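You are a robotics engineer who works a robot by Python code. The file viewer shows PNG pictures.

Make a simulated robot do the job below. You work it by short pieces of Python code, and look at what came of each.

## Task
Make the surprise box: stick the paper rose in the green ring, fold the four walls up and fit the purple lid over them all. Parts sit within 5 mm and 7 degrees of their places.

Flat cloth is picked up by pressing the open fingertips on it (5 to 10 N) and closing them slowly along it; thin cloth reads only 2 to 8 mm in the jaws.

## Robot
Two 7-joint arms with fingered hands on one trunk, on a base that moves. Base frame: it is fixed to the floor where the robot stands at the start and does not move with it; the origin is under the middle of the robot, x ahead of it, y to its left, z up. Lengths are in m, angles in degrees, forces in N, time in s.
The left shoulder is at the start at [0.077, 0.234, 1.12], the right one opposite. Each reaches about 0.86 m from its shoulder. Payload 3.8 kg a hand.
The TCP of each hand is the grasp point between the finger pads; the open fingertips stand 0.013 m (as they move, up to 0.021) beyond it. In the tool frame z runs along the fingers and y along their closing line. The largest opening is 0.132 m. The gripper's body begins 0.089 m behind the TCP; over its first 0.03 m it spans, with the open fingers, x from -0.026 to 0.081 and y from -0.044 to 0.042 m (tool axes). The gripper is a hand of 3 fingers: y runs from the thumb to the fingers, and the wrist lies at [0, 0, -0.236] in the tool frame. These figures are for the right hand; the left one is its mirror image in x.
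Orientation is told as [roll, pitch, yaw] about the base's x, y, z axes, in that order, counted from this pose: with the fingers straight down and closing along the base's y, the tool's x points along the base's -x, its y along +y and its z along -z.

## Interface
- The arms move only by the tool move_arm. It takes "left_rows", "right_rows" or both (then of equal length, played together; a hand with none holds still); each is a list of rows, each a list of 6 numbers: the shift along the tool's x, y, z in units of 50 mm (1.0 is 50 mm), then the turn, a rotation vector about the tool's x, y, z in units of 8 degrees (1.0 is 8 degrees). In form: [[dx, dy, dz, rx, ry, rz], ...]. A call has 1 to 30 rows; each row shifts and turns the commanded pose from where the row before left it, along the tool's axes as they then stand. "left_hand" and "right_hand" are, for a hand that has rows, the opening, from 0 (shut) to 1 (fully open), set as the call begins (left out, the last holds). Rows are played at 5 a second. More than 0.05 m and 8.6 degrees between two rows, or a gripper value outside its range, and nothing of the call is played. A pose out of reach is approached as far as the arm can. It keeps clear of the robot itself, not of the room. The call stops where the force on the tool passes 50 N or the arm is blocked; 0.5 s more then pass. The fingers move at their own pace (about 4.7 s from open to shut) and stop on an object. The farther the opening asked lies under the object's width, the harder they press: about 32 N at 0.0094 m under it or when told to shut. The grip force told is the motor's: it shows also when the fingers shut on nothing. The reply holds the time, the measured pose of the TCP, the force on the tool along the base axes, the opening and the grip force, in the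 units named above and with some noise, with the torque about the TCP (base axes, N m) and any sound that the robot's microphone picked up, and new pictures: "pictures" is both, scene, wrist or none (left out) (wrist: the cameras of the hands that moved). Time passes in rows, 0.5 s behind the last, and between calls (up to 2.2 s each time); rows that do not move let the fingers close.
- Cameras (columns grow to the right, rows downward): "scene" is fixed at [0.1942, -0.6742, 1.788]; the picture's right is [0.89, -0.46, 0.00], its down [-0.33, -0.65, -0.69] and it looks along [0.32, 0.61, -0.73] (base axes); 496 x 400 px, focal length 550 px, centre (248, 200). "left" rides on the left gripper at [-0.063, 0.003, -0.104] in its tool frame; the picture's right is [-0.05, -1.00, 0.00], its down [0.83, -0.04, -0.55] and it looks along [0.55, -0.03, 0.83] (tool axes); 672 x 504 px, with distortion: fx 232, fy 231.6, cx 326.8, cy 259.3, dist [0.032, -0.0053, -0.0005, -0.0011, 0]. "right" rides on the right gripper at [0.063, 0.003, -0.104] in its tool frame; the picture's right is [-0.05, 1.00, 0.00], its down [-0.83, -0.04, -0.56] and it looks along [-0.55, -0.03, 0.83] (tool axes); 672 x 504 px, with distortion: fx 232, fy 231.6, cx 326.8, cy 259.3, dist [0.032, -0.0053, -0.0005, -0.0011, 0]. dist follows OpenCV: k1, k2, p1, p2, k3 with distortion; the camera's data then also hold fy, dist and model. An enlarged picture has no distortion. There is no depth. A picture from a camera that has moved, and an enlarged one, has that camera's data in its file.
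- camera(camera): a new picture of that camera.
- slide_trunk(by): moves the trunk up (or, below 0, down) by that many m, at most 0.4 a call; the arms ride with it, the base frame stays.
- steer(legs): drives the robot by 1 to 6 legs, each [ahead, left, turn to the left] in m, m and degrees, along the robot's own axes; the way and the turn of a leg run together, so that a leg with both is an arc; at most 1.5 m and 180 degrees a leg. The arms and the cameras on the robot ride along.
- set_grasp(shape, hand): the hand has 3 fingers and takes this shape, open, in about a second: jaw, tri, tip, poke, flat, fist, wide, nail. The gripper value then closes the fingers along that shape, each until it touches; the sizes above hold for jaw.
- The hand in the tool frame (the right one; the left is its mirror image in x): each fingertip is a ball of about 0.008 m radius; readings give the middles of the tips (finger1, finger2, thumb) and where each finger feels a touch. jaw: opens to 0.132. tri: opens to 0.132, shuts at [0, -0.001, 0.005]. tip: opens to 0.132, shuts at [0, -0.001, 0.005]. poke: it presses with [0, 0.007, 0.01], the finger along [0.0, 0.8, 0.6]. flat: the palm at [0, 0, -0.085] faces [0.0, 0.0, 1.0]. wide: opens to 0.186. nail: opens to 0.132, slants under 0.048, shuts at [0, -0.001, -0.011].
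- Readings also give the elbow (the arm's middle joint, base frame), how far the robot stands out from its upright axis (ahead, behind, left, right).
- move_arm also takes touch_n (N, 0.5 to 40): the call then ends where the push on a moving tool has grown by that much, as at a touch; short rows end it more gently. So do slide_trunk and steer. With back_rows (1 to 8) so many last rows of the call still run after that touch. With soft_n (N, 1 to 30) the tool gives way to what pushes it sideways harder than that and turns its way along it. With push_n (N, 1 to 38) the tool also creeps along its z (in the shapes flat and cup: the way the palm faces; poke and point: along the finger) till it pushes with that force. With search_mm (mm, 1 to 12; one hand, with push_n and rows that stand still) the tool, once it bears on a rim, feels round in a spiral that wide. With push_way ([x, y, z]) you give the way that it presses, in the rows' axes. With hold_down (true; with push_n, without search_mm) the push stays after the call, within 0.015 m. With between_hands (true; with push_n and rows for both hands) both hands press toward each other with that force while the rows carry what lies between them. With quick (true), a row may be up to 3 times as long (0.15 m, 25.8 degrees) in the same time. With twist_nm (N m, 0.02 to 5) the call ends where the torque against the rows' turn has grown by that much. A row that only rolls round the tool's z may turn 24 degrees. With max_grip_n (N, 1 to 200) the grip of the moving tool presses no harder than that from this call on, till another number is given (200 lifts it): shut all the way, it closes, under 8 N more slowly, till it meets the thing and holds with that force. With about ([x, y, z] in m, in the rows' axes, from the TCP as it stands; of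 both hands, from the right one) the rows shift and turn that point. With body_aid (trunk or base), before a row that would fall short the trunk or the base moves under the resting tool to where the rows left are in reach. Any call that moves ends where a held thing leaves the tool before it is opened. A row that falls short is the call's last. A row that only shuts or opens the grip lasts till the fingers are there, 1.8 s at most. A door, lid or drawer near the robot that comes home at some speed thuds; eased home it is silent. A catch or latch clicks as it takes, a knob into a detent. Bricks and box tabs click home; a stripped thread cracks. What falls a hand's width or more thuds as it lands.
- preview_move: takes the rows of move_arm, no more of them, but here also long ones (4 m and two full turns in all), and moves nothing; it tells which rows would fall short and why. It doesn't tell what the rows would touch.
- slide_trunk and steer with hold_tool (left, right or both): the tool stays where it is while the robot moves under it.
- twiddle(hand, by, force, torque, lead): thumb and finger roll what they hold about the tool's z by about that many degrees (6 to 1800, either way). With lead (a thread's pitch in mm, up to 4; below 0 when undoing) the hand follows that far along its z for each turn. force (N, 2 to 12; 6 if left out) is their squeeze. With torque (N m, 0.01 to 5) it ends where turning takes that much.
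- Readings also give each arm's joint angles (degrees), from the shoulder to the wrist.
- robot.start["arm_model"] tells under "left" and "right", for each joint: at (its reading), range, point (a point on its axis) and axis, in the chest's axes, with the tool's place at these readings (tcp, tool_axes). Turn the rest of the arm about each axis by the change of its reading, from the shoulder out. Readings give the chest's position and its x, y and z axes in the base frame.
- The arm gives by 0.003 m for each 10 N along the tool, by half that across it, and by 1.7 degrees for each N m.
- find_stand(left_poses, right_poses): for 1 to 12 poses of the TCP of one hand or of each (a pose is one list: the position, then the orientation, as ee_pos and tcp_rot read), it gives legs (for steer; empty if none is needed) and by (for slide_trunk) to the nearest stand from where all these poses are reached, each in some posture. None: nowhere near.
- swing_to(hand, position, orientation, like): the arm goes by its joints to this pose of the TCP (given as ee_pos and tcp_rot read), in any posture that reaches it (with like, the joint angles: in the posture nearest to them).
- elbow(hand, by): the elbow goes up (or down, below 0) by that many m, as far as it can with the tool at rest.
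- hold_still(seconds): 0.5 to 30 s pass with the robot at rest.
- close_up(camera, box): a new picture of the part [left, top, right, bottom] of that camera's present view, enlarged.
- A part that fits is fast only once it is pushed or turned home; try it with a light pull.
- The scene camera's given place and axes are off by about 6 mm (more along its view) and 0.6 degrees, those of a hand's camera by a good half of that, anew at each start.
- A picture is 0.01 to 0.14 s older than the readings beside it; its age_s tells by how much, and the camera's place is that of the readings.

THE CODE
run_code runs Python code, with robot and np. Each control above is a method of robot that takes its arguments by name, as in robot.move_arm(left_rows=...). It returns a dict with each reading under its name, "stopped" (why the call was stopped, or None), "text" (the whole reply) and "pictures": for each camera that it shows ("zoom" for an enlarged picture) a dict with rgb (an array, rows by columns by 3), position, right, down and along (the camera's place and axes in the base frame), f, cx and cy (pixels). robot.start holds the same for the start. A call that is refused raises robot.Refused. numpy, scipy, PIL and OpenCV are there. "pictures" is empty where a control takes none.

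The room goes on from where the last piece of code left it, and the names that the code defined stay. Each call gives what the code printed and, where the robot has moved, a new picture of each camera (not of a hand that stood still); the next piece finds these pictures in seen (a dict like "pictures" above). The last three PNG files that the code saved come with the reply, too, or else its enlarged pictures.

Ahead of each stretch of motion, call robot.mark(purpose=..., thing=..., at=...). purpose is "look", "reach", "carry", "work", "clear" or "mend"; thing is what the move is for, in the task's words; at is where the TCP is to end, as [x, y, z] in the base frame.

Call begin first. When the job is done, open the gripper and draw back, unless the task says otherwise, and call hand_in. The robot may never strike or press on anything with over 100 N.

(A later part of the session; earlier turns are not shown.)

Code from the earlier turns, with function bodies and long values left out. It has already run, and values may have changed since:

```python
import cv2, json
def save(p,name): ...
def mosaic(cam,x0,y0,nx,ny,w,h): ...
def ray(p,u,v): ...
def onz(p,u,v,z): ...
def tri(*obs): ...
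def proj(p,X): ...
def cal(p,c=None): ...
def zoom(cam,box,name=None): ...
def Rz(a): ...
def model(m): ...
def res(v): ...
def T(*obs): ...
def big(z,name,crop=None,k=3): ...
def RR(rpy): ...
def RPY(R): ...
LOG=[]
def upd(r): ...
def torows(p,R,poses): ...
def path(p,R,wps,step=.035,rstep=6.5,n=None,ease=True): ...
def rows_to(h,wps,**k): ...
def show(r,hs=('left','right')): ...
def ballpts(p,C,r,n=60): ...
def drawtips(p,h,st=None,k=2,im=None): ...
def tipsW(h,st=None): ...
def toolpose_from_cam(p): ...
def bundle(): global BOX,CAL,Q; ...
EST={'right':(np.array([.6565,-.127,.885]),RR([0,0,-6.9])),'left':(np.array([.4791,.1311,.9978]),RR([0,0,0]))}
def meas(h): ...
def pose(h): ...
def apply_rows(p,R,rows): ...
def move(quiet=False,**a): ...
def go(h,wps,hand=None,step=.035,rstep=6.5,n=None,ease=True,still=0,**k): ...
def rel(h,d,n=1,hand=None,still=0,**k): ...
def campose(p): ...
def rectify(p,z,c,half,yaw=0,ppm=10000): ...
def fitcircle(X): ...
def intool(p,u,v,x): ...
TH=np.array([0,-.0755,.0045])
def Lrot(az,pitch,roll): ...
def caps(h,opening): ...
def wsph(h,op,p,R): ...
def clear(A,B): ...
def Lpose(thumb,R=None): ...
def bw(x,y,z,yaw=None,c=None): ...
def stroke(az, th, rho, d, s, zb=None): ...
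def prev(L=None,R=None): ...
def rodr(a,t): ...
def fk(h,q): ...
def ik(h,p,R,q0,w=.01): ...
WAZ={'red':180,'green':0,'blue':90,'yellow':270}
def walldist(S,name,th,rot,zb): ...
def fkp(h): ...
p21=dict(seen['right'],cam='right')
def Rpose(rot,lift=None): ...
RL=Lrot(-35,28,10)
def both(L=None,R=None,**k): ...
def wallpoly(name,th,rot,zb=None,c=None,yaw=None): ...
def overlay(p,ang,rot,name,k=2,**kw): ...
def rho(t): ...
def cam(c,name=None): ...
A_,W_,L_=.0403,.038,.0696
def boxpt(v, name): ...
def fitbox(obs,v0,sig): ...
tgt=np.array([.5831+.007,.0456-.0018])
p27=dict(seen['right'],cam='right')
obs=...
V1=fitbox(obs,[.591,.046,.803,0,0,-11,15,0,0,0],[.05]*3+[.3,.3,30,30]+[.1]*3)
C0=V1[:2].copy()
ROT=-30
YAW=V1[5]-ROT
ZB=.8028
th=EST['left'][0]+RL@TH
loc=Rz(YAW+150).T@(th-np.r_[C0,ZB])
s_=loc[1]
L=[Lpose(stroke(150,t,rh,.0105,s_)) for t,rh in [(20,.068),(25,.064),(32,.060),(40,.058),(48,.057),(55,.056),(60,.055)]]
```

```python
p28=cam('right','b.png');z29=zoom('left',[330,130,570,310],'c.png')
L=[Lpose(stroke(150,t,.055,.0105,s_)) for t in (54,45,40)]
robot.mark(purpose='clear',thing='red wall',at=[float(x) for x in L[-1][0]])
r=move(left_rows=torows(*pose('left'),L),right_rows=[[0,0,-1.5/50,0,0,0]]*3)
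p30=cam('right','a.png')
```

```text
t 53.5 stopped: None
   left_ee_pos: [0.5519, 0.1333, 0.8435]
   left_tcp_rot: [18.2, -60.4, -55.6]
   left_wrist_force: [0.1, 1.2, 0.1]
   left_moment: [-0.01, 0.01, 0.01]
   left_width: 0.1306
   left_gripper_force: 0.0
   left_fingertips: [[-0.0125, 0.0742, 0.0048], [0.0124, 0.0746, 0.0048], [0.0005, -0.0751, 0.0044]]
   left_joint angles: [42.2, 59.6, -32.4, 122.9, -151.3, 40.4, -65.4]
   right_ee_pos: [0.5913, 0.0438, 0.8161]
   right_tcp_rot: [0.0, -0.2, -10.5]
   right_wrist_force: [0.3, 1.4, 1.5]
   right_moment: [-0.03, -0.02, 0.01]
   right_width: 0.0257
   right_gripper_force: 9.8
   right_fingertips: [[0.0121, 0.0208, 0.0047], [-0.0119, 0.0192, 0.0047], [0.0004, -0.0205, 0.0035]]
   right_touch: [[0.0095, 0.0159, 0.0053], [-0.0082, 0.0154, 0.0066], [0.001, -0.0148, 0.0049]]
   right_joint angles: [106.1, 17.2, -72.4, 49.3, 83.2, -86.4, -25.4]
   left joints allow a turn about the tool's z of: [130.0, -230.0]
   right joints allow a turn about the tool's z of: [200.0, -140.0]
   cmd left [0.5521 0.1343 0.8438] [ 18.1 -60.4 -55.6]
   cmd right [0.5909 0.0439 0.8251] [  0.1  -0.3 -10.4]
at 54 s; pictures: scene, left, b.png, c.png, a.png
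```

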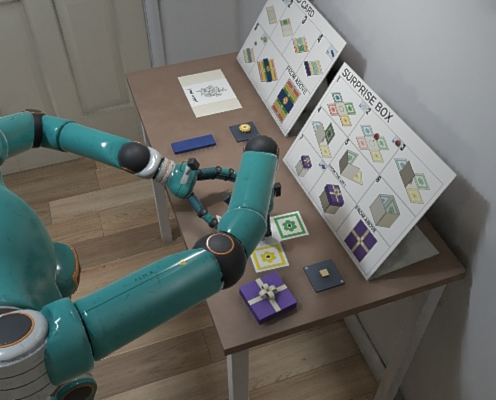

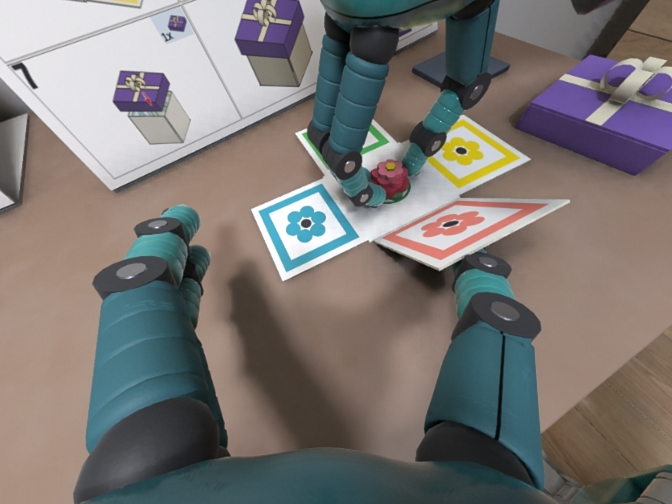

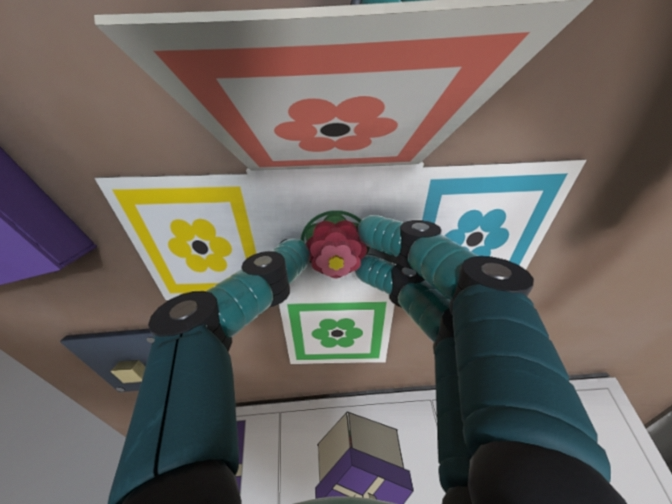

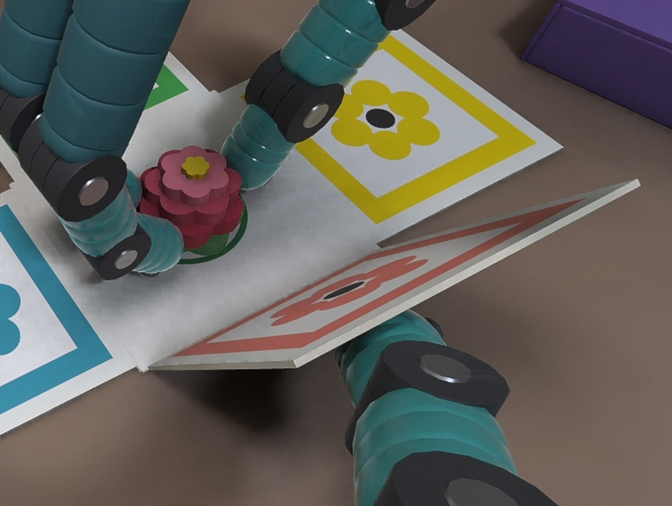

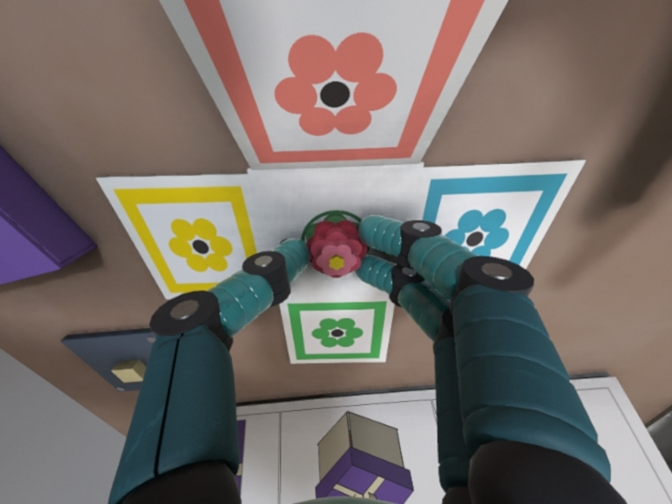

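```python
def base_obs(p): return [(p,('yellow',L_/2,0),200,247),(p,('blue',L_/2,0),476,239),(p,('green',L_/2,0),337,333),(p,('yellow',L_,-W_),95,178),(p,('blue',L_,W_),585,160),(p,('green',L_,-W_),290,364),(p,('green',L_,W_),386,362)]
Va=fitbox(base_obs(p28)+[(p28,('red',L_/2,0),335,129.5),(p28,('red',L_,W_),98,27)],[*V1[:6],60,0,0,0],[.05]*3+[.3,.3,30,30]+[.1]*3)
Vb=fitbox(base_obs(p30)+[(p30,('red',L_/2,0),335,94)],[*V1[:6],45,0,0,0],[.05]*3+[.3,.3,30,30]+[.1]*3)
pl30=dict(seen['left'],cam='left')
Vc=fitbox([(pl30,('red',L_,-W_),439,269),(pl30,('red',L_,W_),569,200),(pl30,('blue',L_,W_),283,279),(pl30,('blue',L_,-W_),251,209),(pl30,('yellow',L_,-W_),531,159),(pl30,('green',L_,W_),295,133),(pl30,('blue',L_/2,0),306,223.5),(pl30,('yellow',L_/2,0),461.5,151)],Vb,[.05]*3+[.3,.3,30,30]+[.1]*3)
zoom('left',[420,215,520,295],'a.png');zoom('scene',[195,195,245,235],'b.png');
```

```text
fit [  0.5925   0.0454   0.8028   0.0221  -0.7449 -11.5836  61.2942   0.0109   0.018    0.0226] 
 res [ 0.2  0.5 -1.4  0.2  0.2  1.1  0.8 -0.2 -0.2 -0.2  0.8 -0.5 -1.3 -0.2  2.1 -0.8 -0.6  0.2]
fit [  0.5926   0.0452   0.8033   0.0297  -0.661  -11.6014  43.048    0.0093  -0.0037   0.0024] 
 res [-0.1  0.5 -1.1  0.1  0.2  1.2  0.2 -0.3  0.4 -0.5  0.7 -0.5 -1.2 -0.2  0.3 -0. ]
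fit [  0.5904   0.0442   0.802   -0.0799  -0.5767 -11.7945  41.8505   0.0114   0.0032   0.0117] 
 res [-0.3 -0.7  0.6  0.8  0.   2.4  0.6 -0.5 -0.6  0.3  0.6 -0.  -0.3 -0.9 -0.7 -1. ]
at 54 s; pictures: a.png, b.png
```

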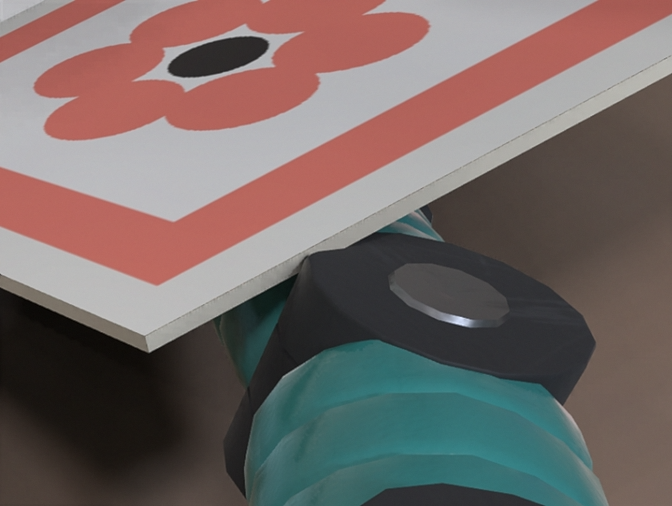

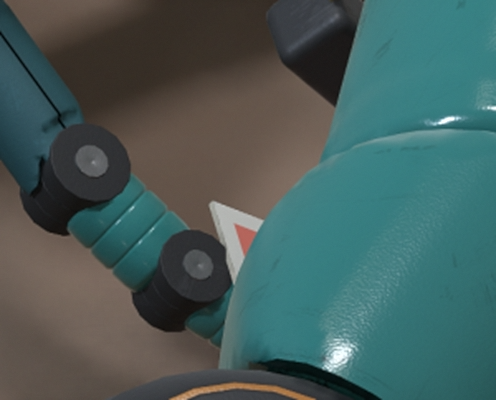

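```python
EST['right']=(np.array([.5907,.0438,.8150]),RR([0,-.2,-10.45]))
L=[Lpose(stroke(150,t,rh,.0105,s_)) for t,rh in ((36,.059),(29,.063),(24,.065))]
robot.mark(purpose='clear',thing='red wall',at=[float(x) for x in L[-1][0]])
r=both(L)
p31=cam('right','a.png');z31=zoom('left',[360,170,590,300],'b.png')
```

```text
t 54.6 stopped: None
   left_ee_pos: [0.5373, 0.1373, 0.8334]
   left_tcp_rot: [18.1, -60.5, -55.5]
   left_wrist_force: [0.3, -0.1, 0.3]
   left_moment: [0.03, 0.0, 0.06]
   left_width: 0.1306
   left_gripper_force: 0.1
   left_fingertips: [[-0.0125, 0.0742, 0.0048], [0.0124, 0.0746, 0.0048], [0.0005, -0.0751, 0.0044]]
   left_joint angles: [38.7, 59.6, -31.7, 124.5, -153.6, 39.5, -64.9]
   left joints allow a turn about the tool's z of: [120.0, -220.0]
   cmd left [0.5376 0.1373 0.8333] [ 18.1 -60.4 -55.6]
   fk left [0.5379 0.1379 0.8318] [ 17.9 -60.5 -55.3]
at 55 s; pictures: scene, left, a.png, b.png
```

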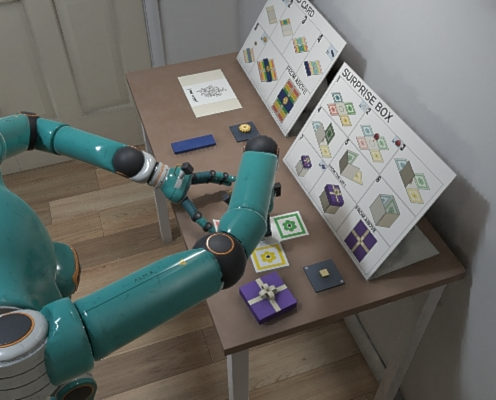

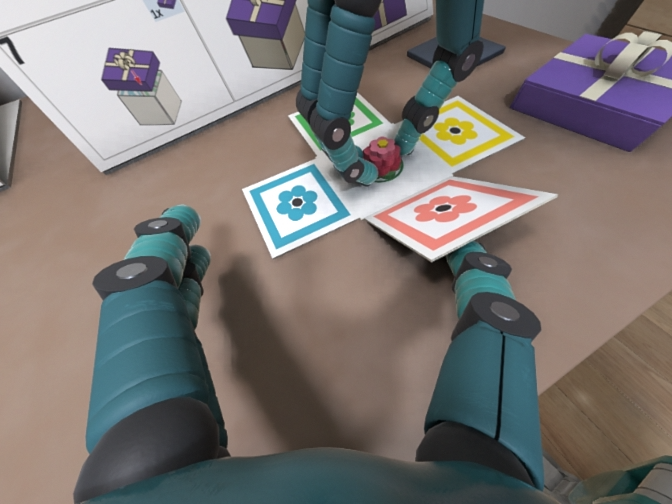

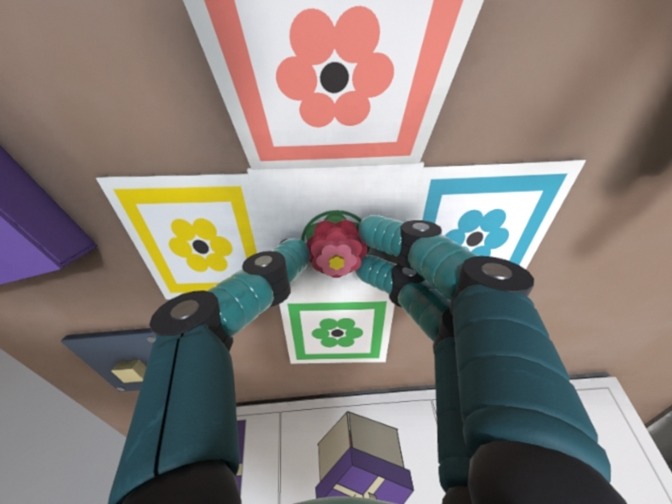

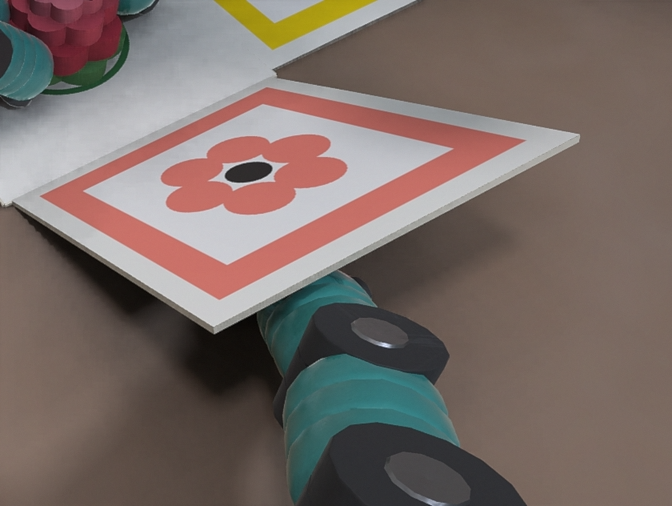

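```python
Vb=fitbox(base_obs(p31)+[(p31,('red',L_/2,0),334,77.5)],[*V1[:6],30,0,0,0],[.05]*3+[.3,.3,30,30]+[.1]*3)
pl31=dict(seen['left'],cam='left')
Vc=fitbox([(z31,('red',L_,-W_),216,328),(z31,('red',L_,W_),579,135),(z31,('red',L_/2,0),248.5,172),(pl31,('blue',L_,W_),272,256),(pl31,('blue',L_,-W_),242,189),(pl31,('yellow',L_,-W_),526,138),(pl31,('green',L_,W_),288,116),(pl31,('blue',L_/2,0),297,202),(pl31,('yellow',L_/2,0),456,130.5)],Vb,[.05]*3+[.3,.3,30,30]+[.1]*3)
def ball_vs_wall(V,name,X):
    o=boxpt(V,(name,0,0));e1=(boxpt(V,(name,1,0))-o);e2=(boxpt(V,(name,0,1))-o);e3=(boxpt(V,(name,0,0,1))-o)
    return np.array([(X-o)@e1,(X-o)@e2,(X-o)@e3])*1000
cp,crpy=campose(z31)
print('rho,s,d',ball_vs_wall(Vc,'red',cp+RR(crpy)@TH),ball_vs_wall(Vb,'red',fkp('left')[0]+RL@TH))
zoom('left',[420,215,520,295],'a.png');zoom('scene',[190,200,240,240],'b.png');
```

```text
fit [  0.5925   0.0451   0.8033   0.0584  -0.6559 -11.5974  31.0235   0.0091  -0.0025   0.0017] 
 res [-0.2  0.5 -1.2  0.1  0.2  1.2  0.2 -0.2  0.4 -0.6  0.7 -0.5 -1.2 -0.1  0.4 -0. ]
fit [  0.5902   0.0463   0.8026   0.0548  -0.3821 -11.6314  29.2582   0.0031   0.009    0.0016] 
 res [-0.9 -1.2  0.9  0.9  0.7  0.9  0.8  2.1  0.2 -0.6 -2.  -1.   0.4 -0.4 -0.1 -0.6 -1.8 -0.9]
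rho,s,d [ 62.5396 -11.0627  13.888 ] [ 62.3969 -12.6174  18.9267]
at 55 s; pictures: a.png, b.png
```

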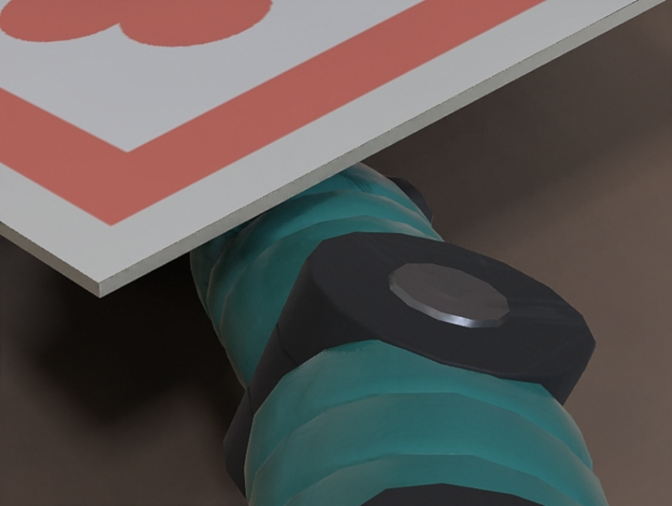

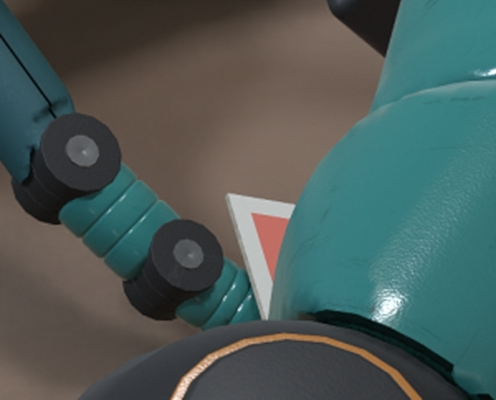

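```python
robot.mark(purpose='mend',thing='paper rose',at=[.5907,.0438,.8215])
r=move(right_rows=[[0,0,-1.2/50,0,0,0],[0]*6,[0]*6,[0,0,-3/50,0,0,0],[0,0,-3/50,0,0,0]],right_hand=.24,quiet=True);print(fkp('right')[0],r['right_width'],r['right_wrist_force'])
r=rel('right',[0,0,0],n=3,hand=0,max_grip_n=10)
if r['right_width']>.015:
    r=move(right_rows=[[0]*6]*18,push_n=16);print(fkp('right')[0])
z32=zoom('right',[255,170,425,300],'a.png');z33=zoom('left',[332,115,432,195],'b.png');p32=cam('right')
```

```text
[0.5914 0.0437 0.8218] 0.0315 [-0.7, 0.0, 0.3]
t 58.1 stopped: None
   right_ee_pos: [0.5919, 0.0435, 0.8242]
   right_tcp_rot: [0.2, -0.1, -10.5]
   right_wrist_force: [0.4, 0.1, 3.6]
   right_mean force: [0.21, 0.41, 2.17]
   right_moment: [0.05, -0.02, 0.05]
   right_width: 0.0146
   right_gripper_force: 9.6
   right_fingertips: [[0.0115, 0.0126, 0.0045], [-0.0123, 0.0116, 0.006], [0.0, -0.019, 0.0037]]
   right_touch: [[0.0076, 0.0127, 0.0135], [-0.0069, 0.0117, 0.0142], [0.0011, -0.0142, 0.007]]
   right_joint angles: [106.5, 18.0, -71.9, 50.5, 83.4, -87.0, -25.0]
   right joints allow a turn about the tool's z of: [200.0, -140.0]
   cmd right [0.5907 0.0438 0.8222] [  0.   -0.2 -10.4]
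at 58 s; pictures: scene, right, a.png, b.png
```

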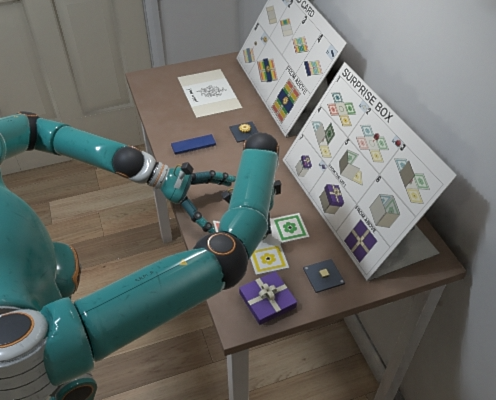

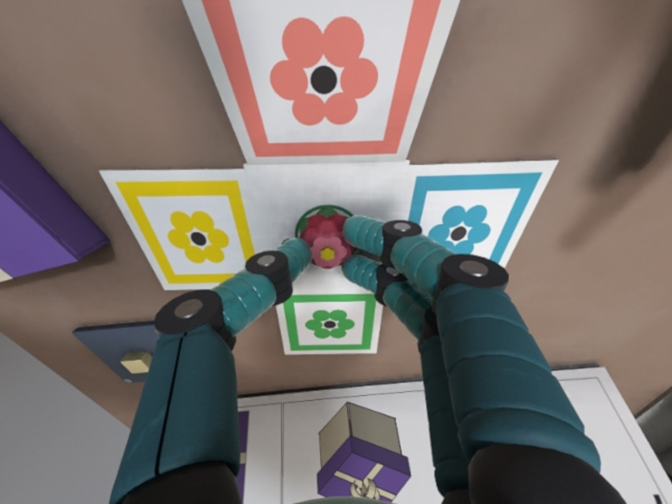

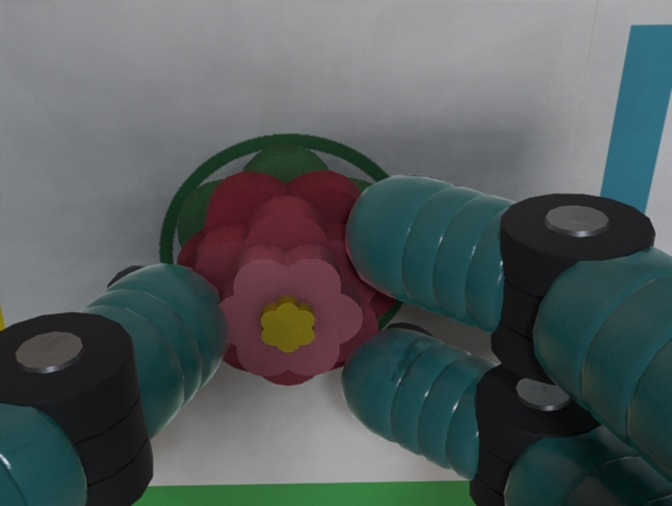

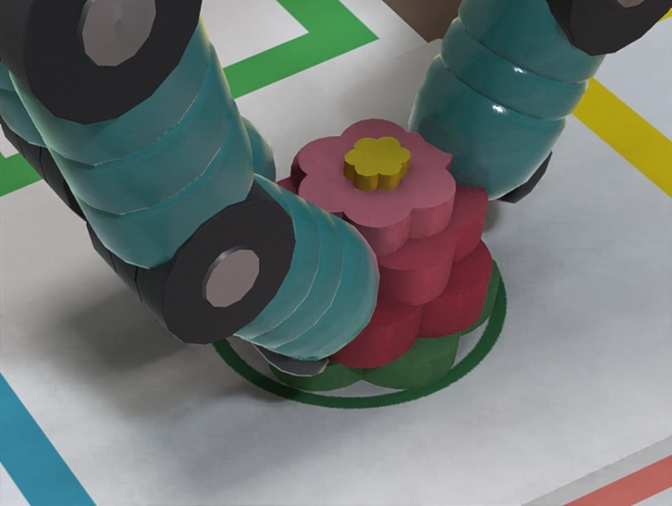

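```python
r=move(right_rows=[[0]*6]*18,push_n=16);print(fkp('right')[0])
z32=zoom('right',[255,170,425,300],'a.png');z33=zoom('left',[332,115,432,195],'b.png');p32=cam('right')
def darkblob(p,uv,rad=14):
    im=p['rgb'].astype(float);u,v=int(round(uv[0])),int(round(uv[1]))
    if not(rad<u<im.shape[1]-rad and rad<v<im.shape[0]-rad): return None
    g=im.max(2);m=(g<95).astype(np.uint8)
    n,lab,st,ce=cv2.connectedComponentsWithStats(m)
    best=None
    for i in range(1,n):
        d=np.hypot(*(ce[i]-uv))
        if d<rad and 8<st[i,4]<4000 and (best is None or d<best[0]): best=(d,ce[i])
    return None if best is None else best[1]
def autoobs(p,V,walls=WAZ,rad=14):
    o=[]
    for w in walls:
        b=darkblob(p,proj(cal(p),boxpt(V,(w,L_/2,0)))-.5,rad)
        if b is not None: o.append((p,(w,L_/2,0),*b))
    return o
V0=Vb.copy();V0[1]-=.003
o=autoobs(p32,V0);print([x[1:] for x in o])
Vb=fitbox(o,V0,[.05,.05,.0005]+[.1,.1,30,30]+[.1]*3)
```

```text
t 61.9 stopped: None
   right_ee_pos: [0.592, 0.0438, 0.8237]
   right_tcp_rot: [0.3, -0.3, -10.4]
   right_wrist_force: [-0.5, 0.5, 16.1]
   right_mean force: [-0.25, -0.02, 15.18]
   right_moment: [0.08, 0.01, 0.05]
   right_width: 0.0146
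   right_gripper_force: 10.1
   right_fingertips: [[0.0115, 0.0126, 0.0045], [-0.0123, 0.0116, 0.006], [0.0, -0.019, 0.0037]]
   right_touch: [[0.0079, 0.0108, 0.0133], [-0.0069, 0.0102, 0.0137], [0.0009, -0.0146, 0.0079]]
   right_joint angles: [106.3, 17.9, -71.8, 50.4, 83.1, -86.8, -25.0]
   right joints allow a turn about the tool's z of: [200.0, -140.0]
   cmd right [0.592  0.0438 0.8237] [  0.3  -0.3 -10.4]
[0.5909 0.0439 0.8218]
[(('red', 0.0348, 0), np.float64(322.7124542124542), np.float64(79.14835164835165)), (('green', 0.0348, 0), np.float64(328.9433962264151), np.float64(324.45283018867923)), (('blue', 0.0348, 0), np.float64(457.81102362204723), np.float64(233.44094488188978)), (('yellow', 0.0348, 0), np.float64(196.9788732394366), np.float64(238.83802816901408))]
fit [  0.5897   0.0407   0.803    0.0545  -0.6466 -12.2138  30.9951   0.0048  -0.0048   0.0009] 
 res [-0.1  0.  -0.   0.5  0.3 -0.  -0.2 -0.1]
at 62 s; pictures: scene, a.png, b.png
```

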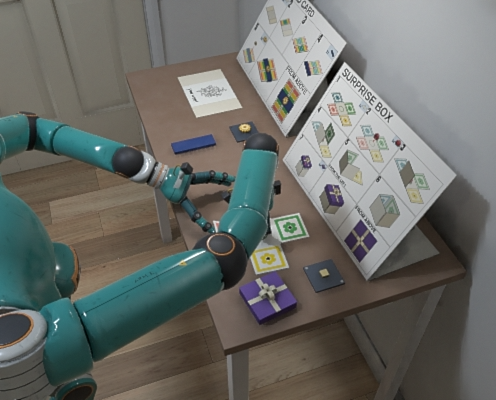

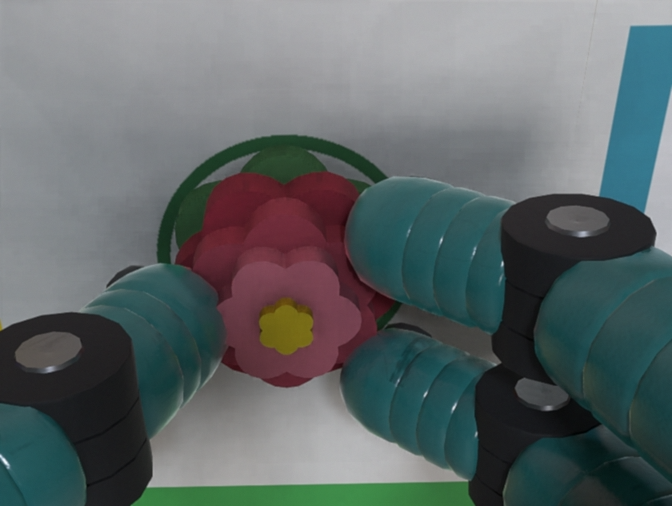

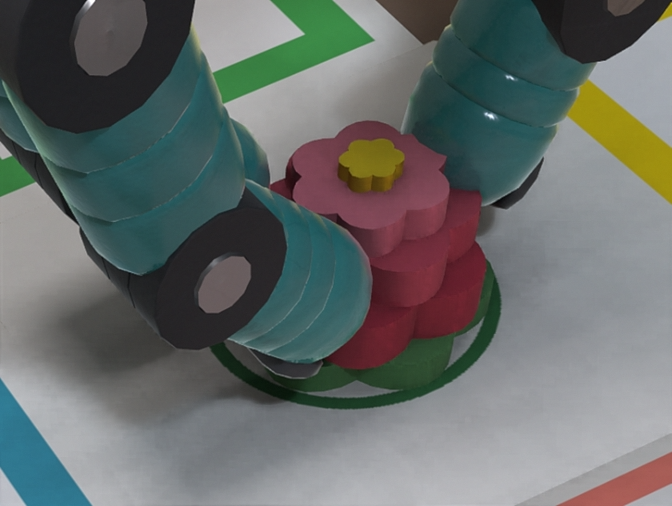

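```python
EST['right']=(np.array([.5909,.0439,.8222]),RR([0.1,-.2,-10.45]))
C0=Vb[:2].copy()-[.0008,0];YAW=Vb[5]+30
L=[Lpose(stroke(150,t,rh,.0105,-.013)) for t,rh in [(29,.063),(38,.060),(50,.057),(63,.055),(76,.054),(87,.053),(95,.053),(100,.053),(102,.053)]]
L2=[Lpose(stroke(150,t,rh,.0105,-.013)) for t,rh in [(98,.053),(90,.054),(80,.056),(70,.059),(61,.062)]]
Rs=wsph('right','rose',*pose('right'))
print([round(float(clear(wsph('left','open',*q),Rs)),3) for q in L],prev(L+L2))
robot.mark(purpose='work',thing='red wall',at=[float(x) for x in L[-1][0]])
r=move(left_rows=torows(*pose('left'),L)+[[0]*6]*3,right_rows=[[0,0,-2/50,0,0,0]]*2+[[0]*6]*10)
EST['right']=(np.array([.5909,.0439,.8222]),RR([0.1,-.2,-10.45]))
p33=cam('right','a.png');pl33=cam('left')
```

```text
[0.073, 0.066, 0.056, 0.045, 0.037, 0.03, 0.024, 0.021, 0.02] ['every row is in reach']
t 64.8 stopped: None
   left_ee_pos: [0.5978, 0.1209, 0.8716]
   left_tcp_rot: [18.0, -60.6, -55.6]
   left_wrist_force: [-0.5, 0.1, -0.2]
   left_mean force: [-0.66, 0.1, 0.01]
   left_moment: [0.0, 0.0, -0.02]
   left_width: 0.1302
   left_gripper_force: 0.0
   left_fingertips: [[-0.0125, 0.0742, 0.0048], [0.0124, 0.0746, 0.0048], [0.0001, -0.0752, 0.0029]]
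   left_touch: [-, -, [-0.0022, -0.0716, 0.0109]]
   left_joint angles: [51.9, 57.7, -34.4, 116.2, -144.6, 42.0, -68.5]
   right_ee_pos: [0.5922, 0.044, 0.8238]
   right_tcp_rot: [0.0, -0.1, -10.4]
   right_wrist_force: [-1.2, 0.0, 9.2]
   right_mean force: [-0.4, -0.39, 9.05]
   right_moment: [0.03, 0.01, 0.02]
   right_width: 0.0148
   right_gripper_force: 9.9
   right_fingertips: [[0.0115, 0.0126, 0.0045], [-0.0123, 0.0116, 0.006], [0.0002, -0.0193, 0.0033]]
   right_touch: [[0.0083, 0.0108, 0.0125], [-0.0075, 0.0101, 0.0131], [0.0007, -0.0145, 0.0064]]
   right_joint angles: [106.4, 17.7, -71.7, 50.1, 83.1, -87.1, -25.2]
   left joints allow a turn about the tool's z of: [140.0, -260.0]
   right joints allow a turn about the tool's z of: [200.0, -140.0]
   cmd left [0.5974 0.1215 0.8705] [ 18.1 -60.4 -55.6]
   cmd right [0.5909 0.0439 0.8262] [  0.1  -0.2 -10.4]
at 65 s; pictures: scene, left, a.png
```

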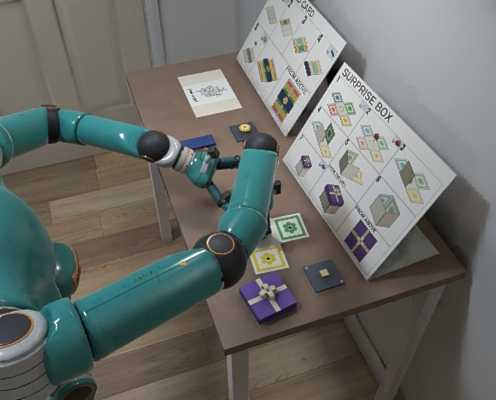

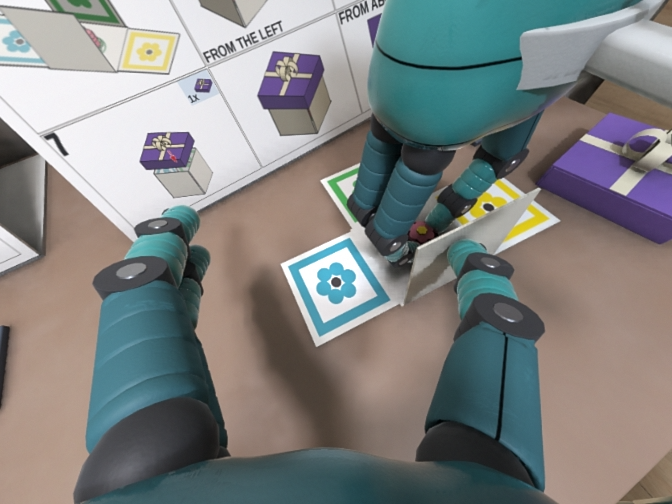

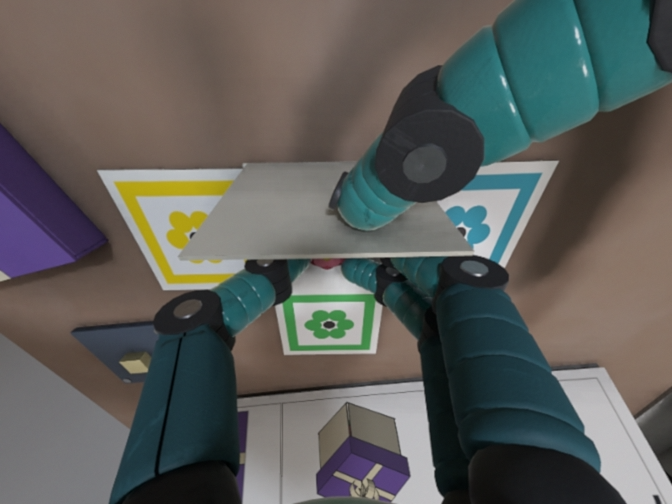

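```python
bo=lambda p:[(p,('green',L_/2,0),329,324.5),(p,('blue',L_,W_),558,160),(p,('yellow',L_,-W_),98,170),(p,('green',L_,-W_),283,354),(p,('green',L_,W_),376,353)]
Va=fitbox(bo(p33)+[(p33,('red',L_,W_),180,260),(p33,('red',L_,-W_),473,255)],[*Vb[:6],100,0,0,0],[.05,.05,.0005]+[.1,.1,30,30]+[.1]*3)
robot.mark(purpose='clear',thing='red wall',at=[float(x) for x in L2[-1][0]])
r=both(L2)
p34=cam('right','a.png')
```

```text
fit [  0.591    0.0403   0.8028   0.0683  -0.6255 -12.361   98.9061  -0.009    0.0009  -0.0064] 
 res [ 0.1  0.7 -0.  -0.1 -0.3 -0.3  1.6  0.4 -0.9  0.2  0.1 -0.1 -0.1 -0.1]
t 66.9 stopped: None
   left_ee_pos: [0.5577, 0.1288, 0.8657]
   left_tcp_rot: [18.1, -60.5, -55.5]
   left_wrist_force: [0.1, -0.4, -0.6]
   left_moment: [0.0, 0.04, -0.01]
   left_width: 0.1315
   left_gripper_force: 0.0
   left_fingertips: [[-0.0125, 0.0742, 0.0048], [0.0124, 0.0746, 0.0048], [0.0, -0.0749, 0.0047]]
   left_joint angles: [45.1, 60.0, -31.6, 123.7, -148.4, 43.1, -65.6]
   left joints allow a turn about the tool's z of: [130.0, -240.0]
   cmd left [0.5583 0.1299 0.8656] [ 18.1 -60.4 -55.6]
   fk left [0.5584 0.1298 0.865 ] [ 18.2 -60.5 -55.6]
at 67 s; pictures: scene, left, a.png
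```

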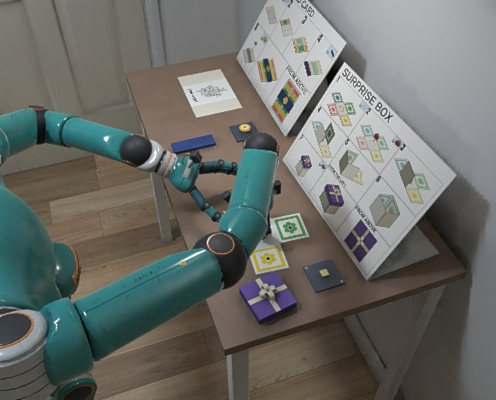

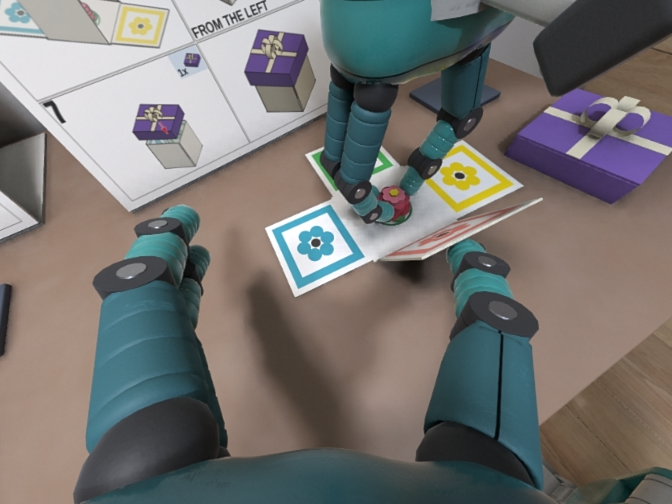

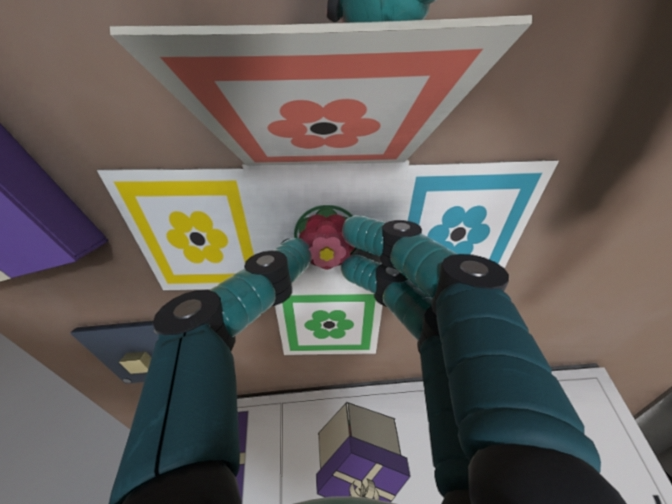

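```python
Vb=fitbox(bo(p34)+[(p34,('red',L_,W_),111,35),(p34,('red',L_,-W_),531,24),(p34,('red',L_/2,0),323.5,128.5)],[*Vb[:6],64,0,0,0],[.05,.05,.0005]+[.1,.1,30,30]+[.1]*3)
print(ball_vs_wall(Vb,'red',fkp('left')[0]+RL@TH))
st=LOG[-2];print('at max',ball_vs_wall(Va,'red',fk('left',st['left_joint angles'])[0]+RL@TH))
zoom('left',[420,215,520,295],'a.png');zoom('scene',[195,195,245,235],'b.png');zoom('right',[300,0,450,80],'c.png');
```

```text
fit [  0.5912   0.0401   0.8027   0.0936  -0.6334 -12.3554  61.4207  -0.0078   0.0233   0.0029] 
 res [-0.1  0.7 -0.9  0.4  0.1  0.1  1.5  0.4 -1.2  0.2 -0.3  0.6  0.4 -0.1  0.3 -2.1]
[ 63.0613 -12.9174  12.3215]
at max [ 53.2871 -12.4088   9.3812]
at 67 s; pictures: a.png, b.png, c.png
```

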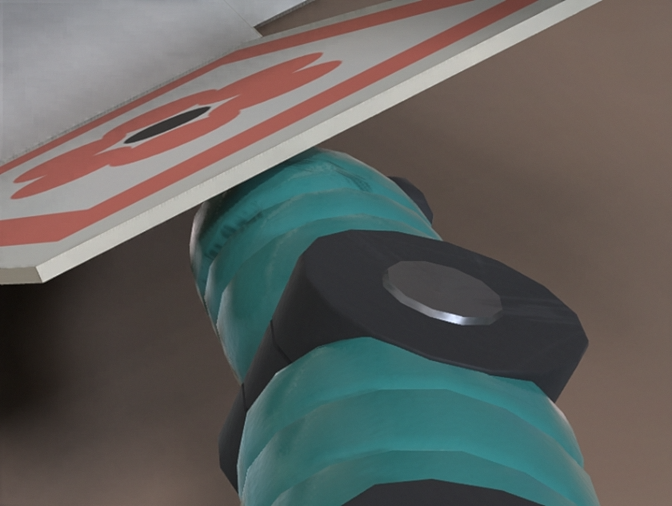

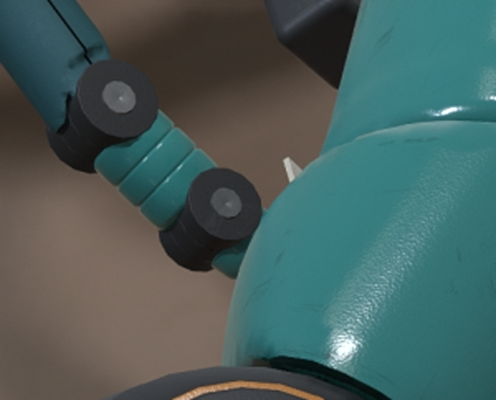

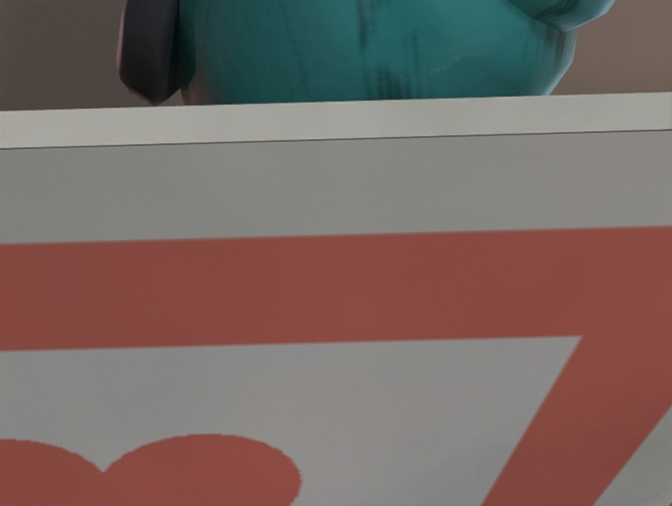

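```python
def thumbat(az,r,s,h): 
    v=Rz(az)@np.array([r,s,0]);return bw(v[0],v[1],ZB+h)
L=path(*pose('left'),[Lpose(thumbat(150,.108,-.022,.036)),Lpose(thumbat(150,.128,-.036,.02))],step=.018)
robot.mark(purpose='clear',thing='red wall',at=[float(x) for x in L[-1][0]])
r=both(L)
p35=cam('right','a.png')
for a0 in (30,40,50,60):
    V0=Vb.copy();V0[6]=a0;o=autoobs(p35,V0,['red'])
    if o: Vc=fitbox(bo(p35)+o,V0,[.05,.05,.0005]+[.1,.1,30,30]+[.1]*3);break
```

```text
t 68.3 stopped: None
   left_ee_pos: [0.5147, 0.1636, 0.837]
   left_tcp_rot: [18.1, -60.5, -55.5]
   left_wrist_force: [0.5, 0.0, -0.9]
   left_moment: [-0.02, 0.01, 0.02]
   left_width: 0.1309
   left_gripper_force: 0.1
   left_fingertips: [[-0.0125, 0.0742, 0.0048], [0.0124, 0.0746, 0.0048], [0.0, -0.0749, 0.0047]]
   left_joint angles: [32.4, 64.3, -27.3, 128.3, -152.2, 36.8, -65.0]
   left joints allow a turn about the tool's z of: [120.0, -240.0]
   cmd left [0.5158 0.1627 0.8365] [ 18.1 -60.4 -55.6]
   fk left [0.5163 0.1634 0.837 ] [ 18.1 -60.5 -55.5]
fit [  0.591    0.0401   0.8027   0.1334  -0.6229 -12.3199  51.4753  -0.0098   0.0373  -0.0025] 
 res [-0.1  0.5 -0.4 -0.4 -0.2 -0.1  1.6  0.2 -1.   0.   0.3 -0. ]
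at 68 s; pictures: scene, left, a.png
```

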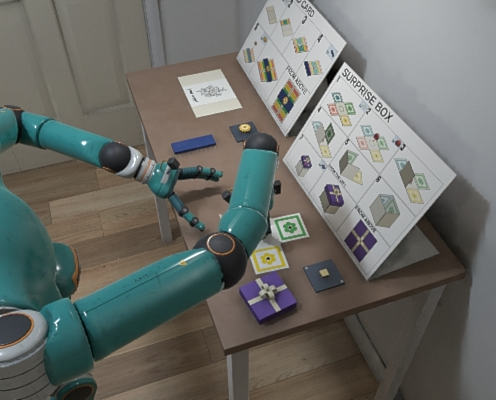

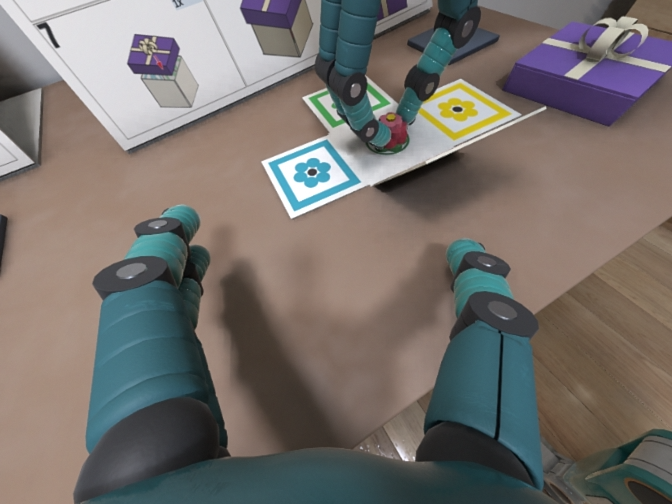

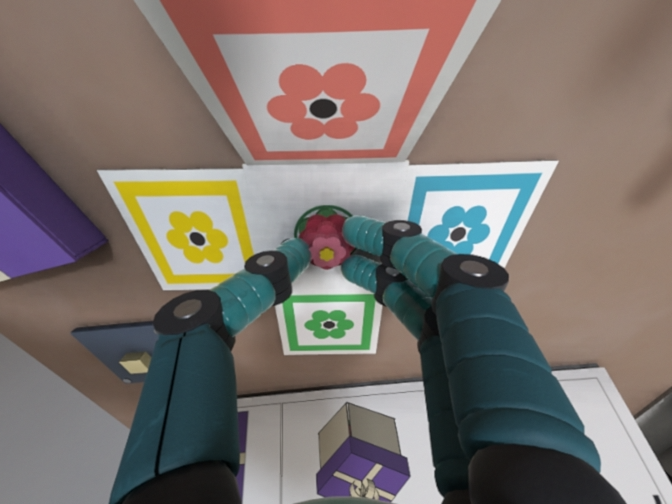

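```python
def rosetop(p,z=.8241):
    im=p['rgb'].astype(int);m=((im[...,0]>90)&(im[...,1]>75)&(im[...,2]<0.45*im[...,1])&(im[...,0]<1.45*im[...,1])&(im[...,0]>im[...,1])).astype(np.uint8)
    n,lab,st,ce=cv2.connectedComponentsWithStats(m);out=[]
    for i in range(1,n):
        if 40<st[i,4]<400:
            ring=cv2.dilate((lab==i).astype(np.uint8),np.ones((11,11),np.uint8))-cv2.dilate((lab==i).astype(np.uint8),np.ones((5,5),np.uint8))
            c=im[ring>0].mean(0)
            if c[0]>1.4*c[1]: out.append((ce[i],onz(cal(p),ce[i][0]+.5,ce[i][1]+.5,z-.001)))
    return out
print(rosetop(p35),campose(p35),fkp('right')[0]);print(rosetop(p21),campose(p21))
def griptarget(p,yaw=None):
    ro=rosetop(p)[0][1];cp,rpy=campose(p);fp=fkp('right')[0]
    ro0=rosetop(p21)[0][1];cp0,rpy0=campose(p21);off=Rz(rpy0[2]).T@(ro0-cp0)
    yaw=rpy[2] if yaw is None else yaw
    t=fp+(ro-cp)-Rz(yaw)@off;t[2]=.8161
    return t,RR([0,0,yaw])
gt=griptarget(p35,-11.4);print(gt[0])
robot.mark(purpose='reach',thing='paper rose (to turn the box by it)',at=[float(x) for x in gt[0]])
r=move(right_rows=[[0,0,-2.4/50,0,0,0]]*2,quiet=True);print(r['right_wrist_force'],fkp('right')[0])
EST['right']=(fkp('right')[0],RR([0,-.1,-10.45]))
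p0=pose('right')
r=both(R=[p0]*4+path(*p0,[gt],n=3),right_hand=.27)
if r['right_wrist_force'][2]<2:
    r=rel('right',[0,0,0],n=3,hand=0,max_grip_n=7)
    p36=cam('right')
    robot.mark(purpose='work',thing='paper rose',at=[float(x) for x in gt[0]+[0,0,.008]])
    r=both(R=path(*pose('right'),[(gt[0]+[0,0,.008],None)],n=3))
    p37=cam('right');save(np.hstack([p36['rgb'],p37['rgb']]),'a.png');cam('left','b.png')
```

```text
[(array([326.359 , 253.5214]), array([0.5898, 0.04  , 0.8231]))] (array([0.5914, 0.0435, 0.8224]), array([  0.1658,  -0.0351, -10.5516])) [0.5913 0.044  0.8234]
[(array([336.6562, 261.5938]), array([0.5837, 0.0462, 0.8231]))] (array([0.5848, 0.0453, 0.8151]), array([ 0.008 ,  0.0166, 20.3549]))
[0.5902 0.0391 0.8161]
[-0.4, 0.3, 1.4] [0.5915 0.0426 0.8249]
t 71.6 stopped: None
   right_ee_pos: [0.5889, 0.0413, 0.8173]
   right_tcp_rot: [0.1, -0.1, -11.4]
   right_wrist_force: [0.7, 0.5, 3.7]
   right_moment: [0.11, -0.05, 0.01]
   right_width: 0.0345
   right_gripper_force: 0.1
   right_fingertips: [[0.012, 0.0256, 0.0059], [-0.012, 0.0258, 0.0053], [0.0001, -0.0268, 0.0048]]
   right_touch: [[0.0125, 0.0245, 0.0144], [-0.011, 0.0264, 0.0153], -]
   right_joint angles: [105.6, 18.4, -71.7, 51.6, 82.5, -86.8, -23.5]
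   right joints allow a turn about the tool's z of: [200.0, -140.0]
   cmd right [0.5902 0.0391 0.8161] [  0.    0.  -11.4]
   fk right [0.5898 0.04   0.8172] [  0.1  -0.2 -11.4]
at 72 s; pictures: scene, right
```

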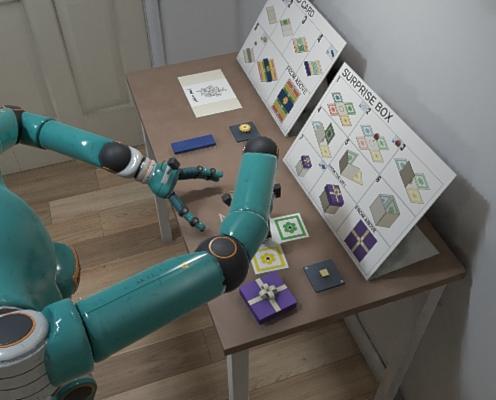

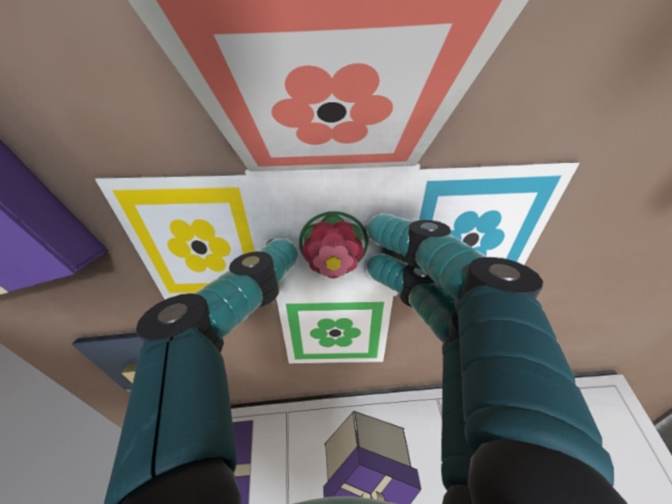

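```python
r=move(right_rows=[[0,-.6/50,-2.3/50,0,0,0]]+[[0]*6]*3,right_hand=0,max_grip_n=7);print(fkp('right')[0])
p36=cam('right');GZ=fkp('right')[0][2]
EST['right']=(fkp('right')[0],RR([0,0,-11.4]));G0=pose('right')
robot.mark(purpose='work',thing='paper rose',at=[float(x) for x in G0[0]+[0,0,.008]])
r=both(R=path(*pose('right'),[(G0[0]+[0,0,.008],None)],n=3))
p37=cam('right');save(np.hstack([p36['rgb'],p37['rgb']]),'a.png');cam('left','b.png');
```

```text
t 72.9 stopped: None
   right_ee_pos: [0.5891, 0.038, 0.8166]
   right_tcp_rot: [0.0, 0.0, -11.4]
   right_wrist_force: [-0.2, -0.9, 0.6]
   right_mean force: [-0.15, -0.07, 0.61]
   right_moment: [-0.01, -0.02, 0.02]
   right_width: 0.0247
   right_gripper_force: 6.0
   right_fingertips: [[0.0122, 0.0203, 0.0048], [-0.0129, 0.0201, 0.0046], [0.0001, -0.0214, 0.0036]]
   right_touch: [[0.0074, 0.016, 0.0051], [-0.0082, 0.0156, 0.0049], [0.0011, -0.0152, 0.0051]]
   right_joint angles: [105.6, 18.6, -71.7, 51.8, 82.6, -87.0, -23.5]
   right joints allow a turn about the tool's z of: [200.0, -140.0]
   cmd right [0.5901 0.0385 0.8184] [  0.    0.  -11.4]
[0.5895 0.0385 0.8174]
t 73.9 stopped: None
   right_ee_pos: [0.5891, 0.0388, 0.8251]
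   right_tcp_rot: [0.0, -0.1, -11.4]
   right_wrist_force: [-0.2, -0.3, -0.1]
   right_moment: [-0.01, 0.03, -0.04]
   right_width: 0.0231
   right_gripper_force: 6.8
   right_fingertips: [[0.0122, 0.0203, 0.0048], [-0.0121, 0.0203, 0.0058], [0.0001, -0.0214, 0.0036]]
   right_touch: [[0.0077, 0.0146, 0.0054], [-0.0093, 0.0144, 0.0056], [0.0007, -0.0149, 0.005]]
   right_joint angles: [106.2, 18.9, -71.3, 52.2, 82.8, -87.7, -23.3]
   right joints allow a turn about the tool's z of: [200.0, -140.0]
   cmd right [0.5895 0.0385 0.8254] [  0.    0.  -11.4]
   fk right [0.5898 0.0389 0.8256] [ -0.   -0.1 -11.4]
at 74 s; pictures: scene, right, a.png, b.png
```

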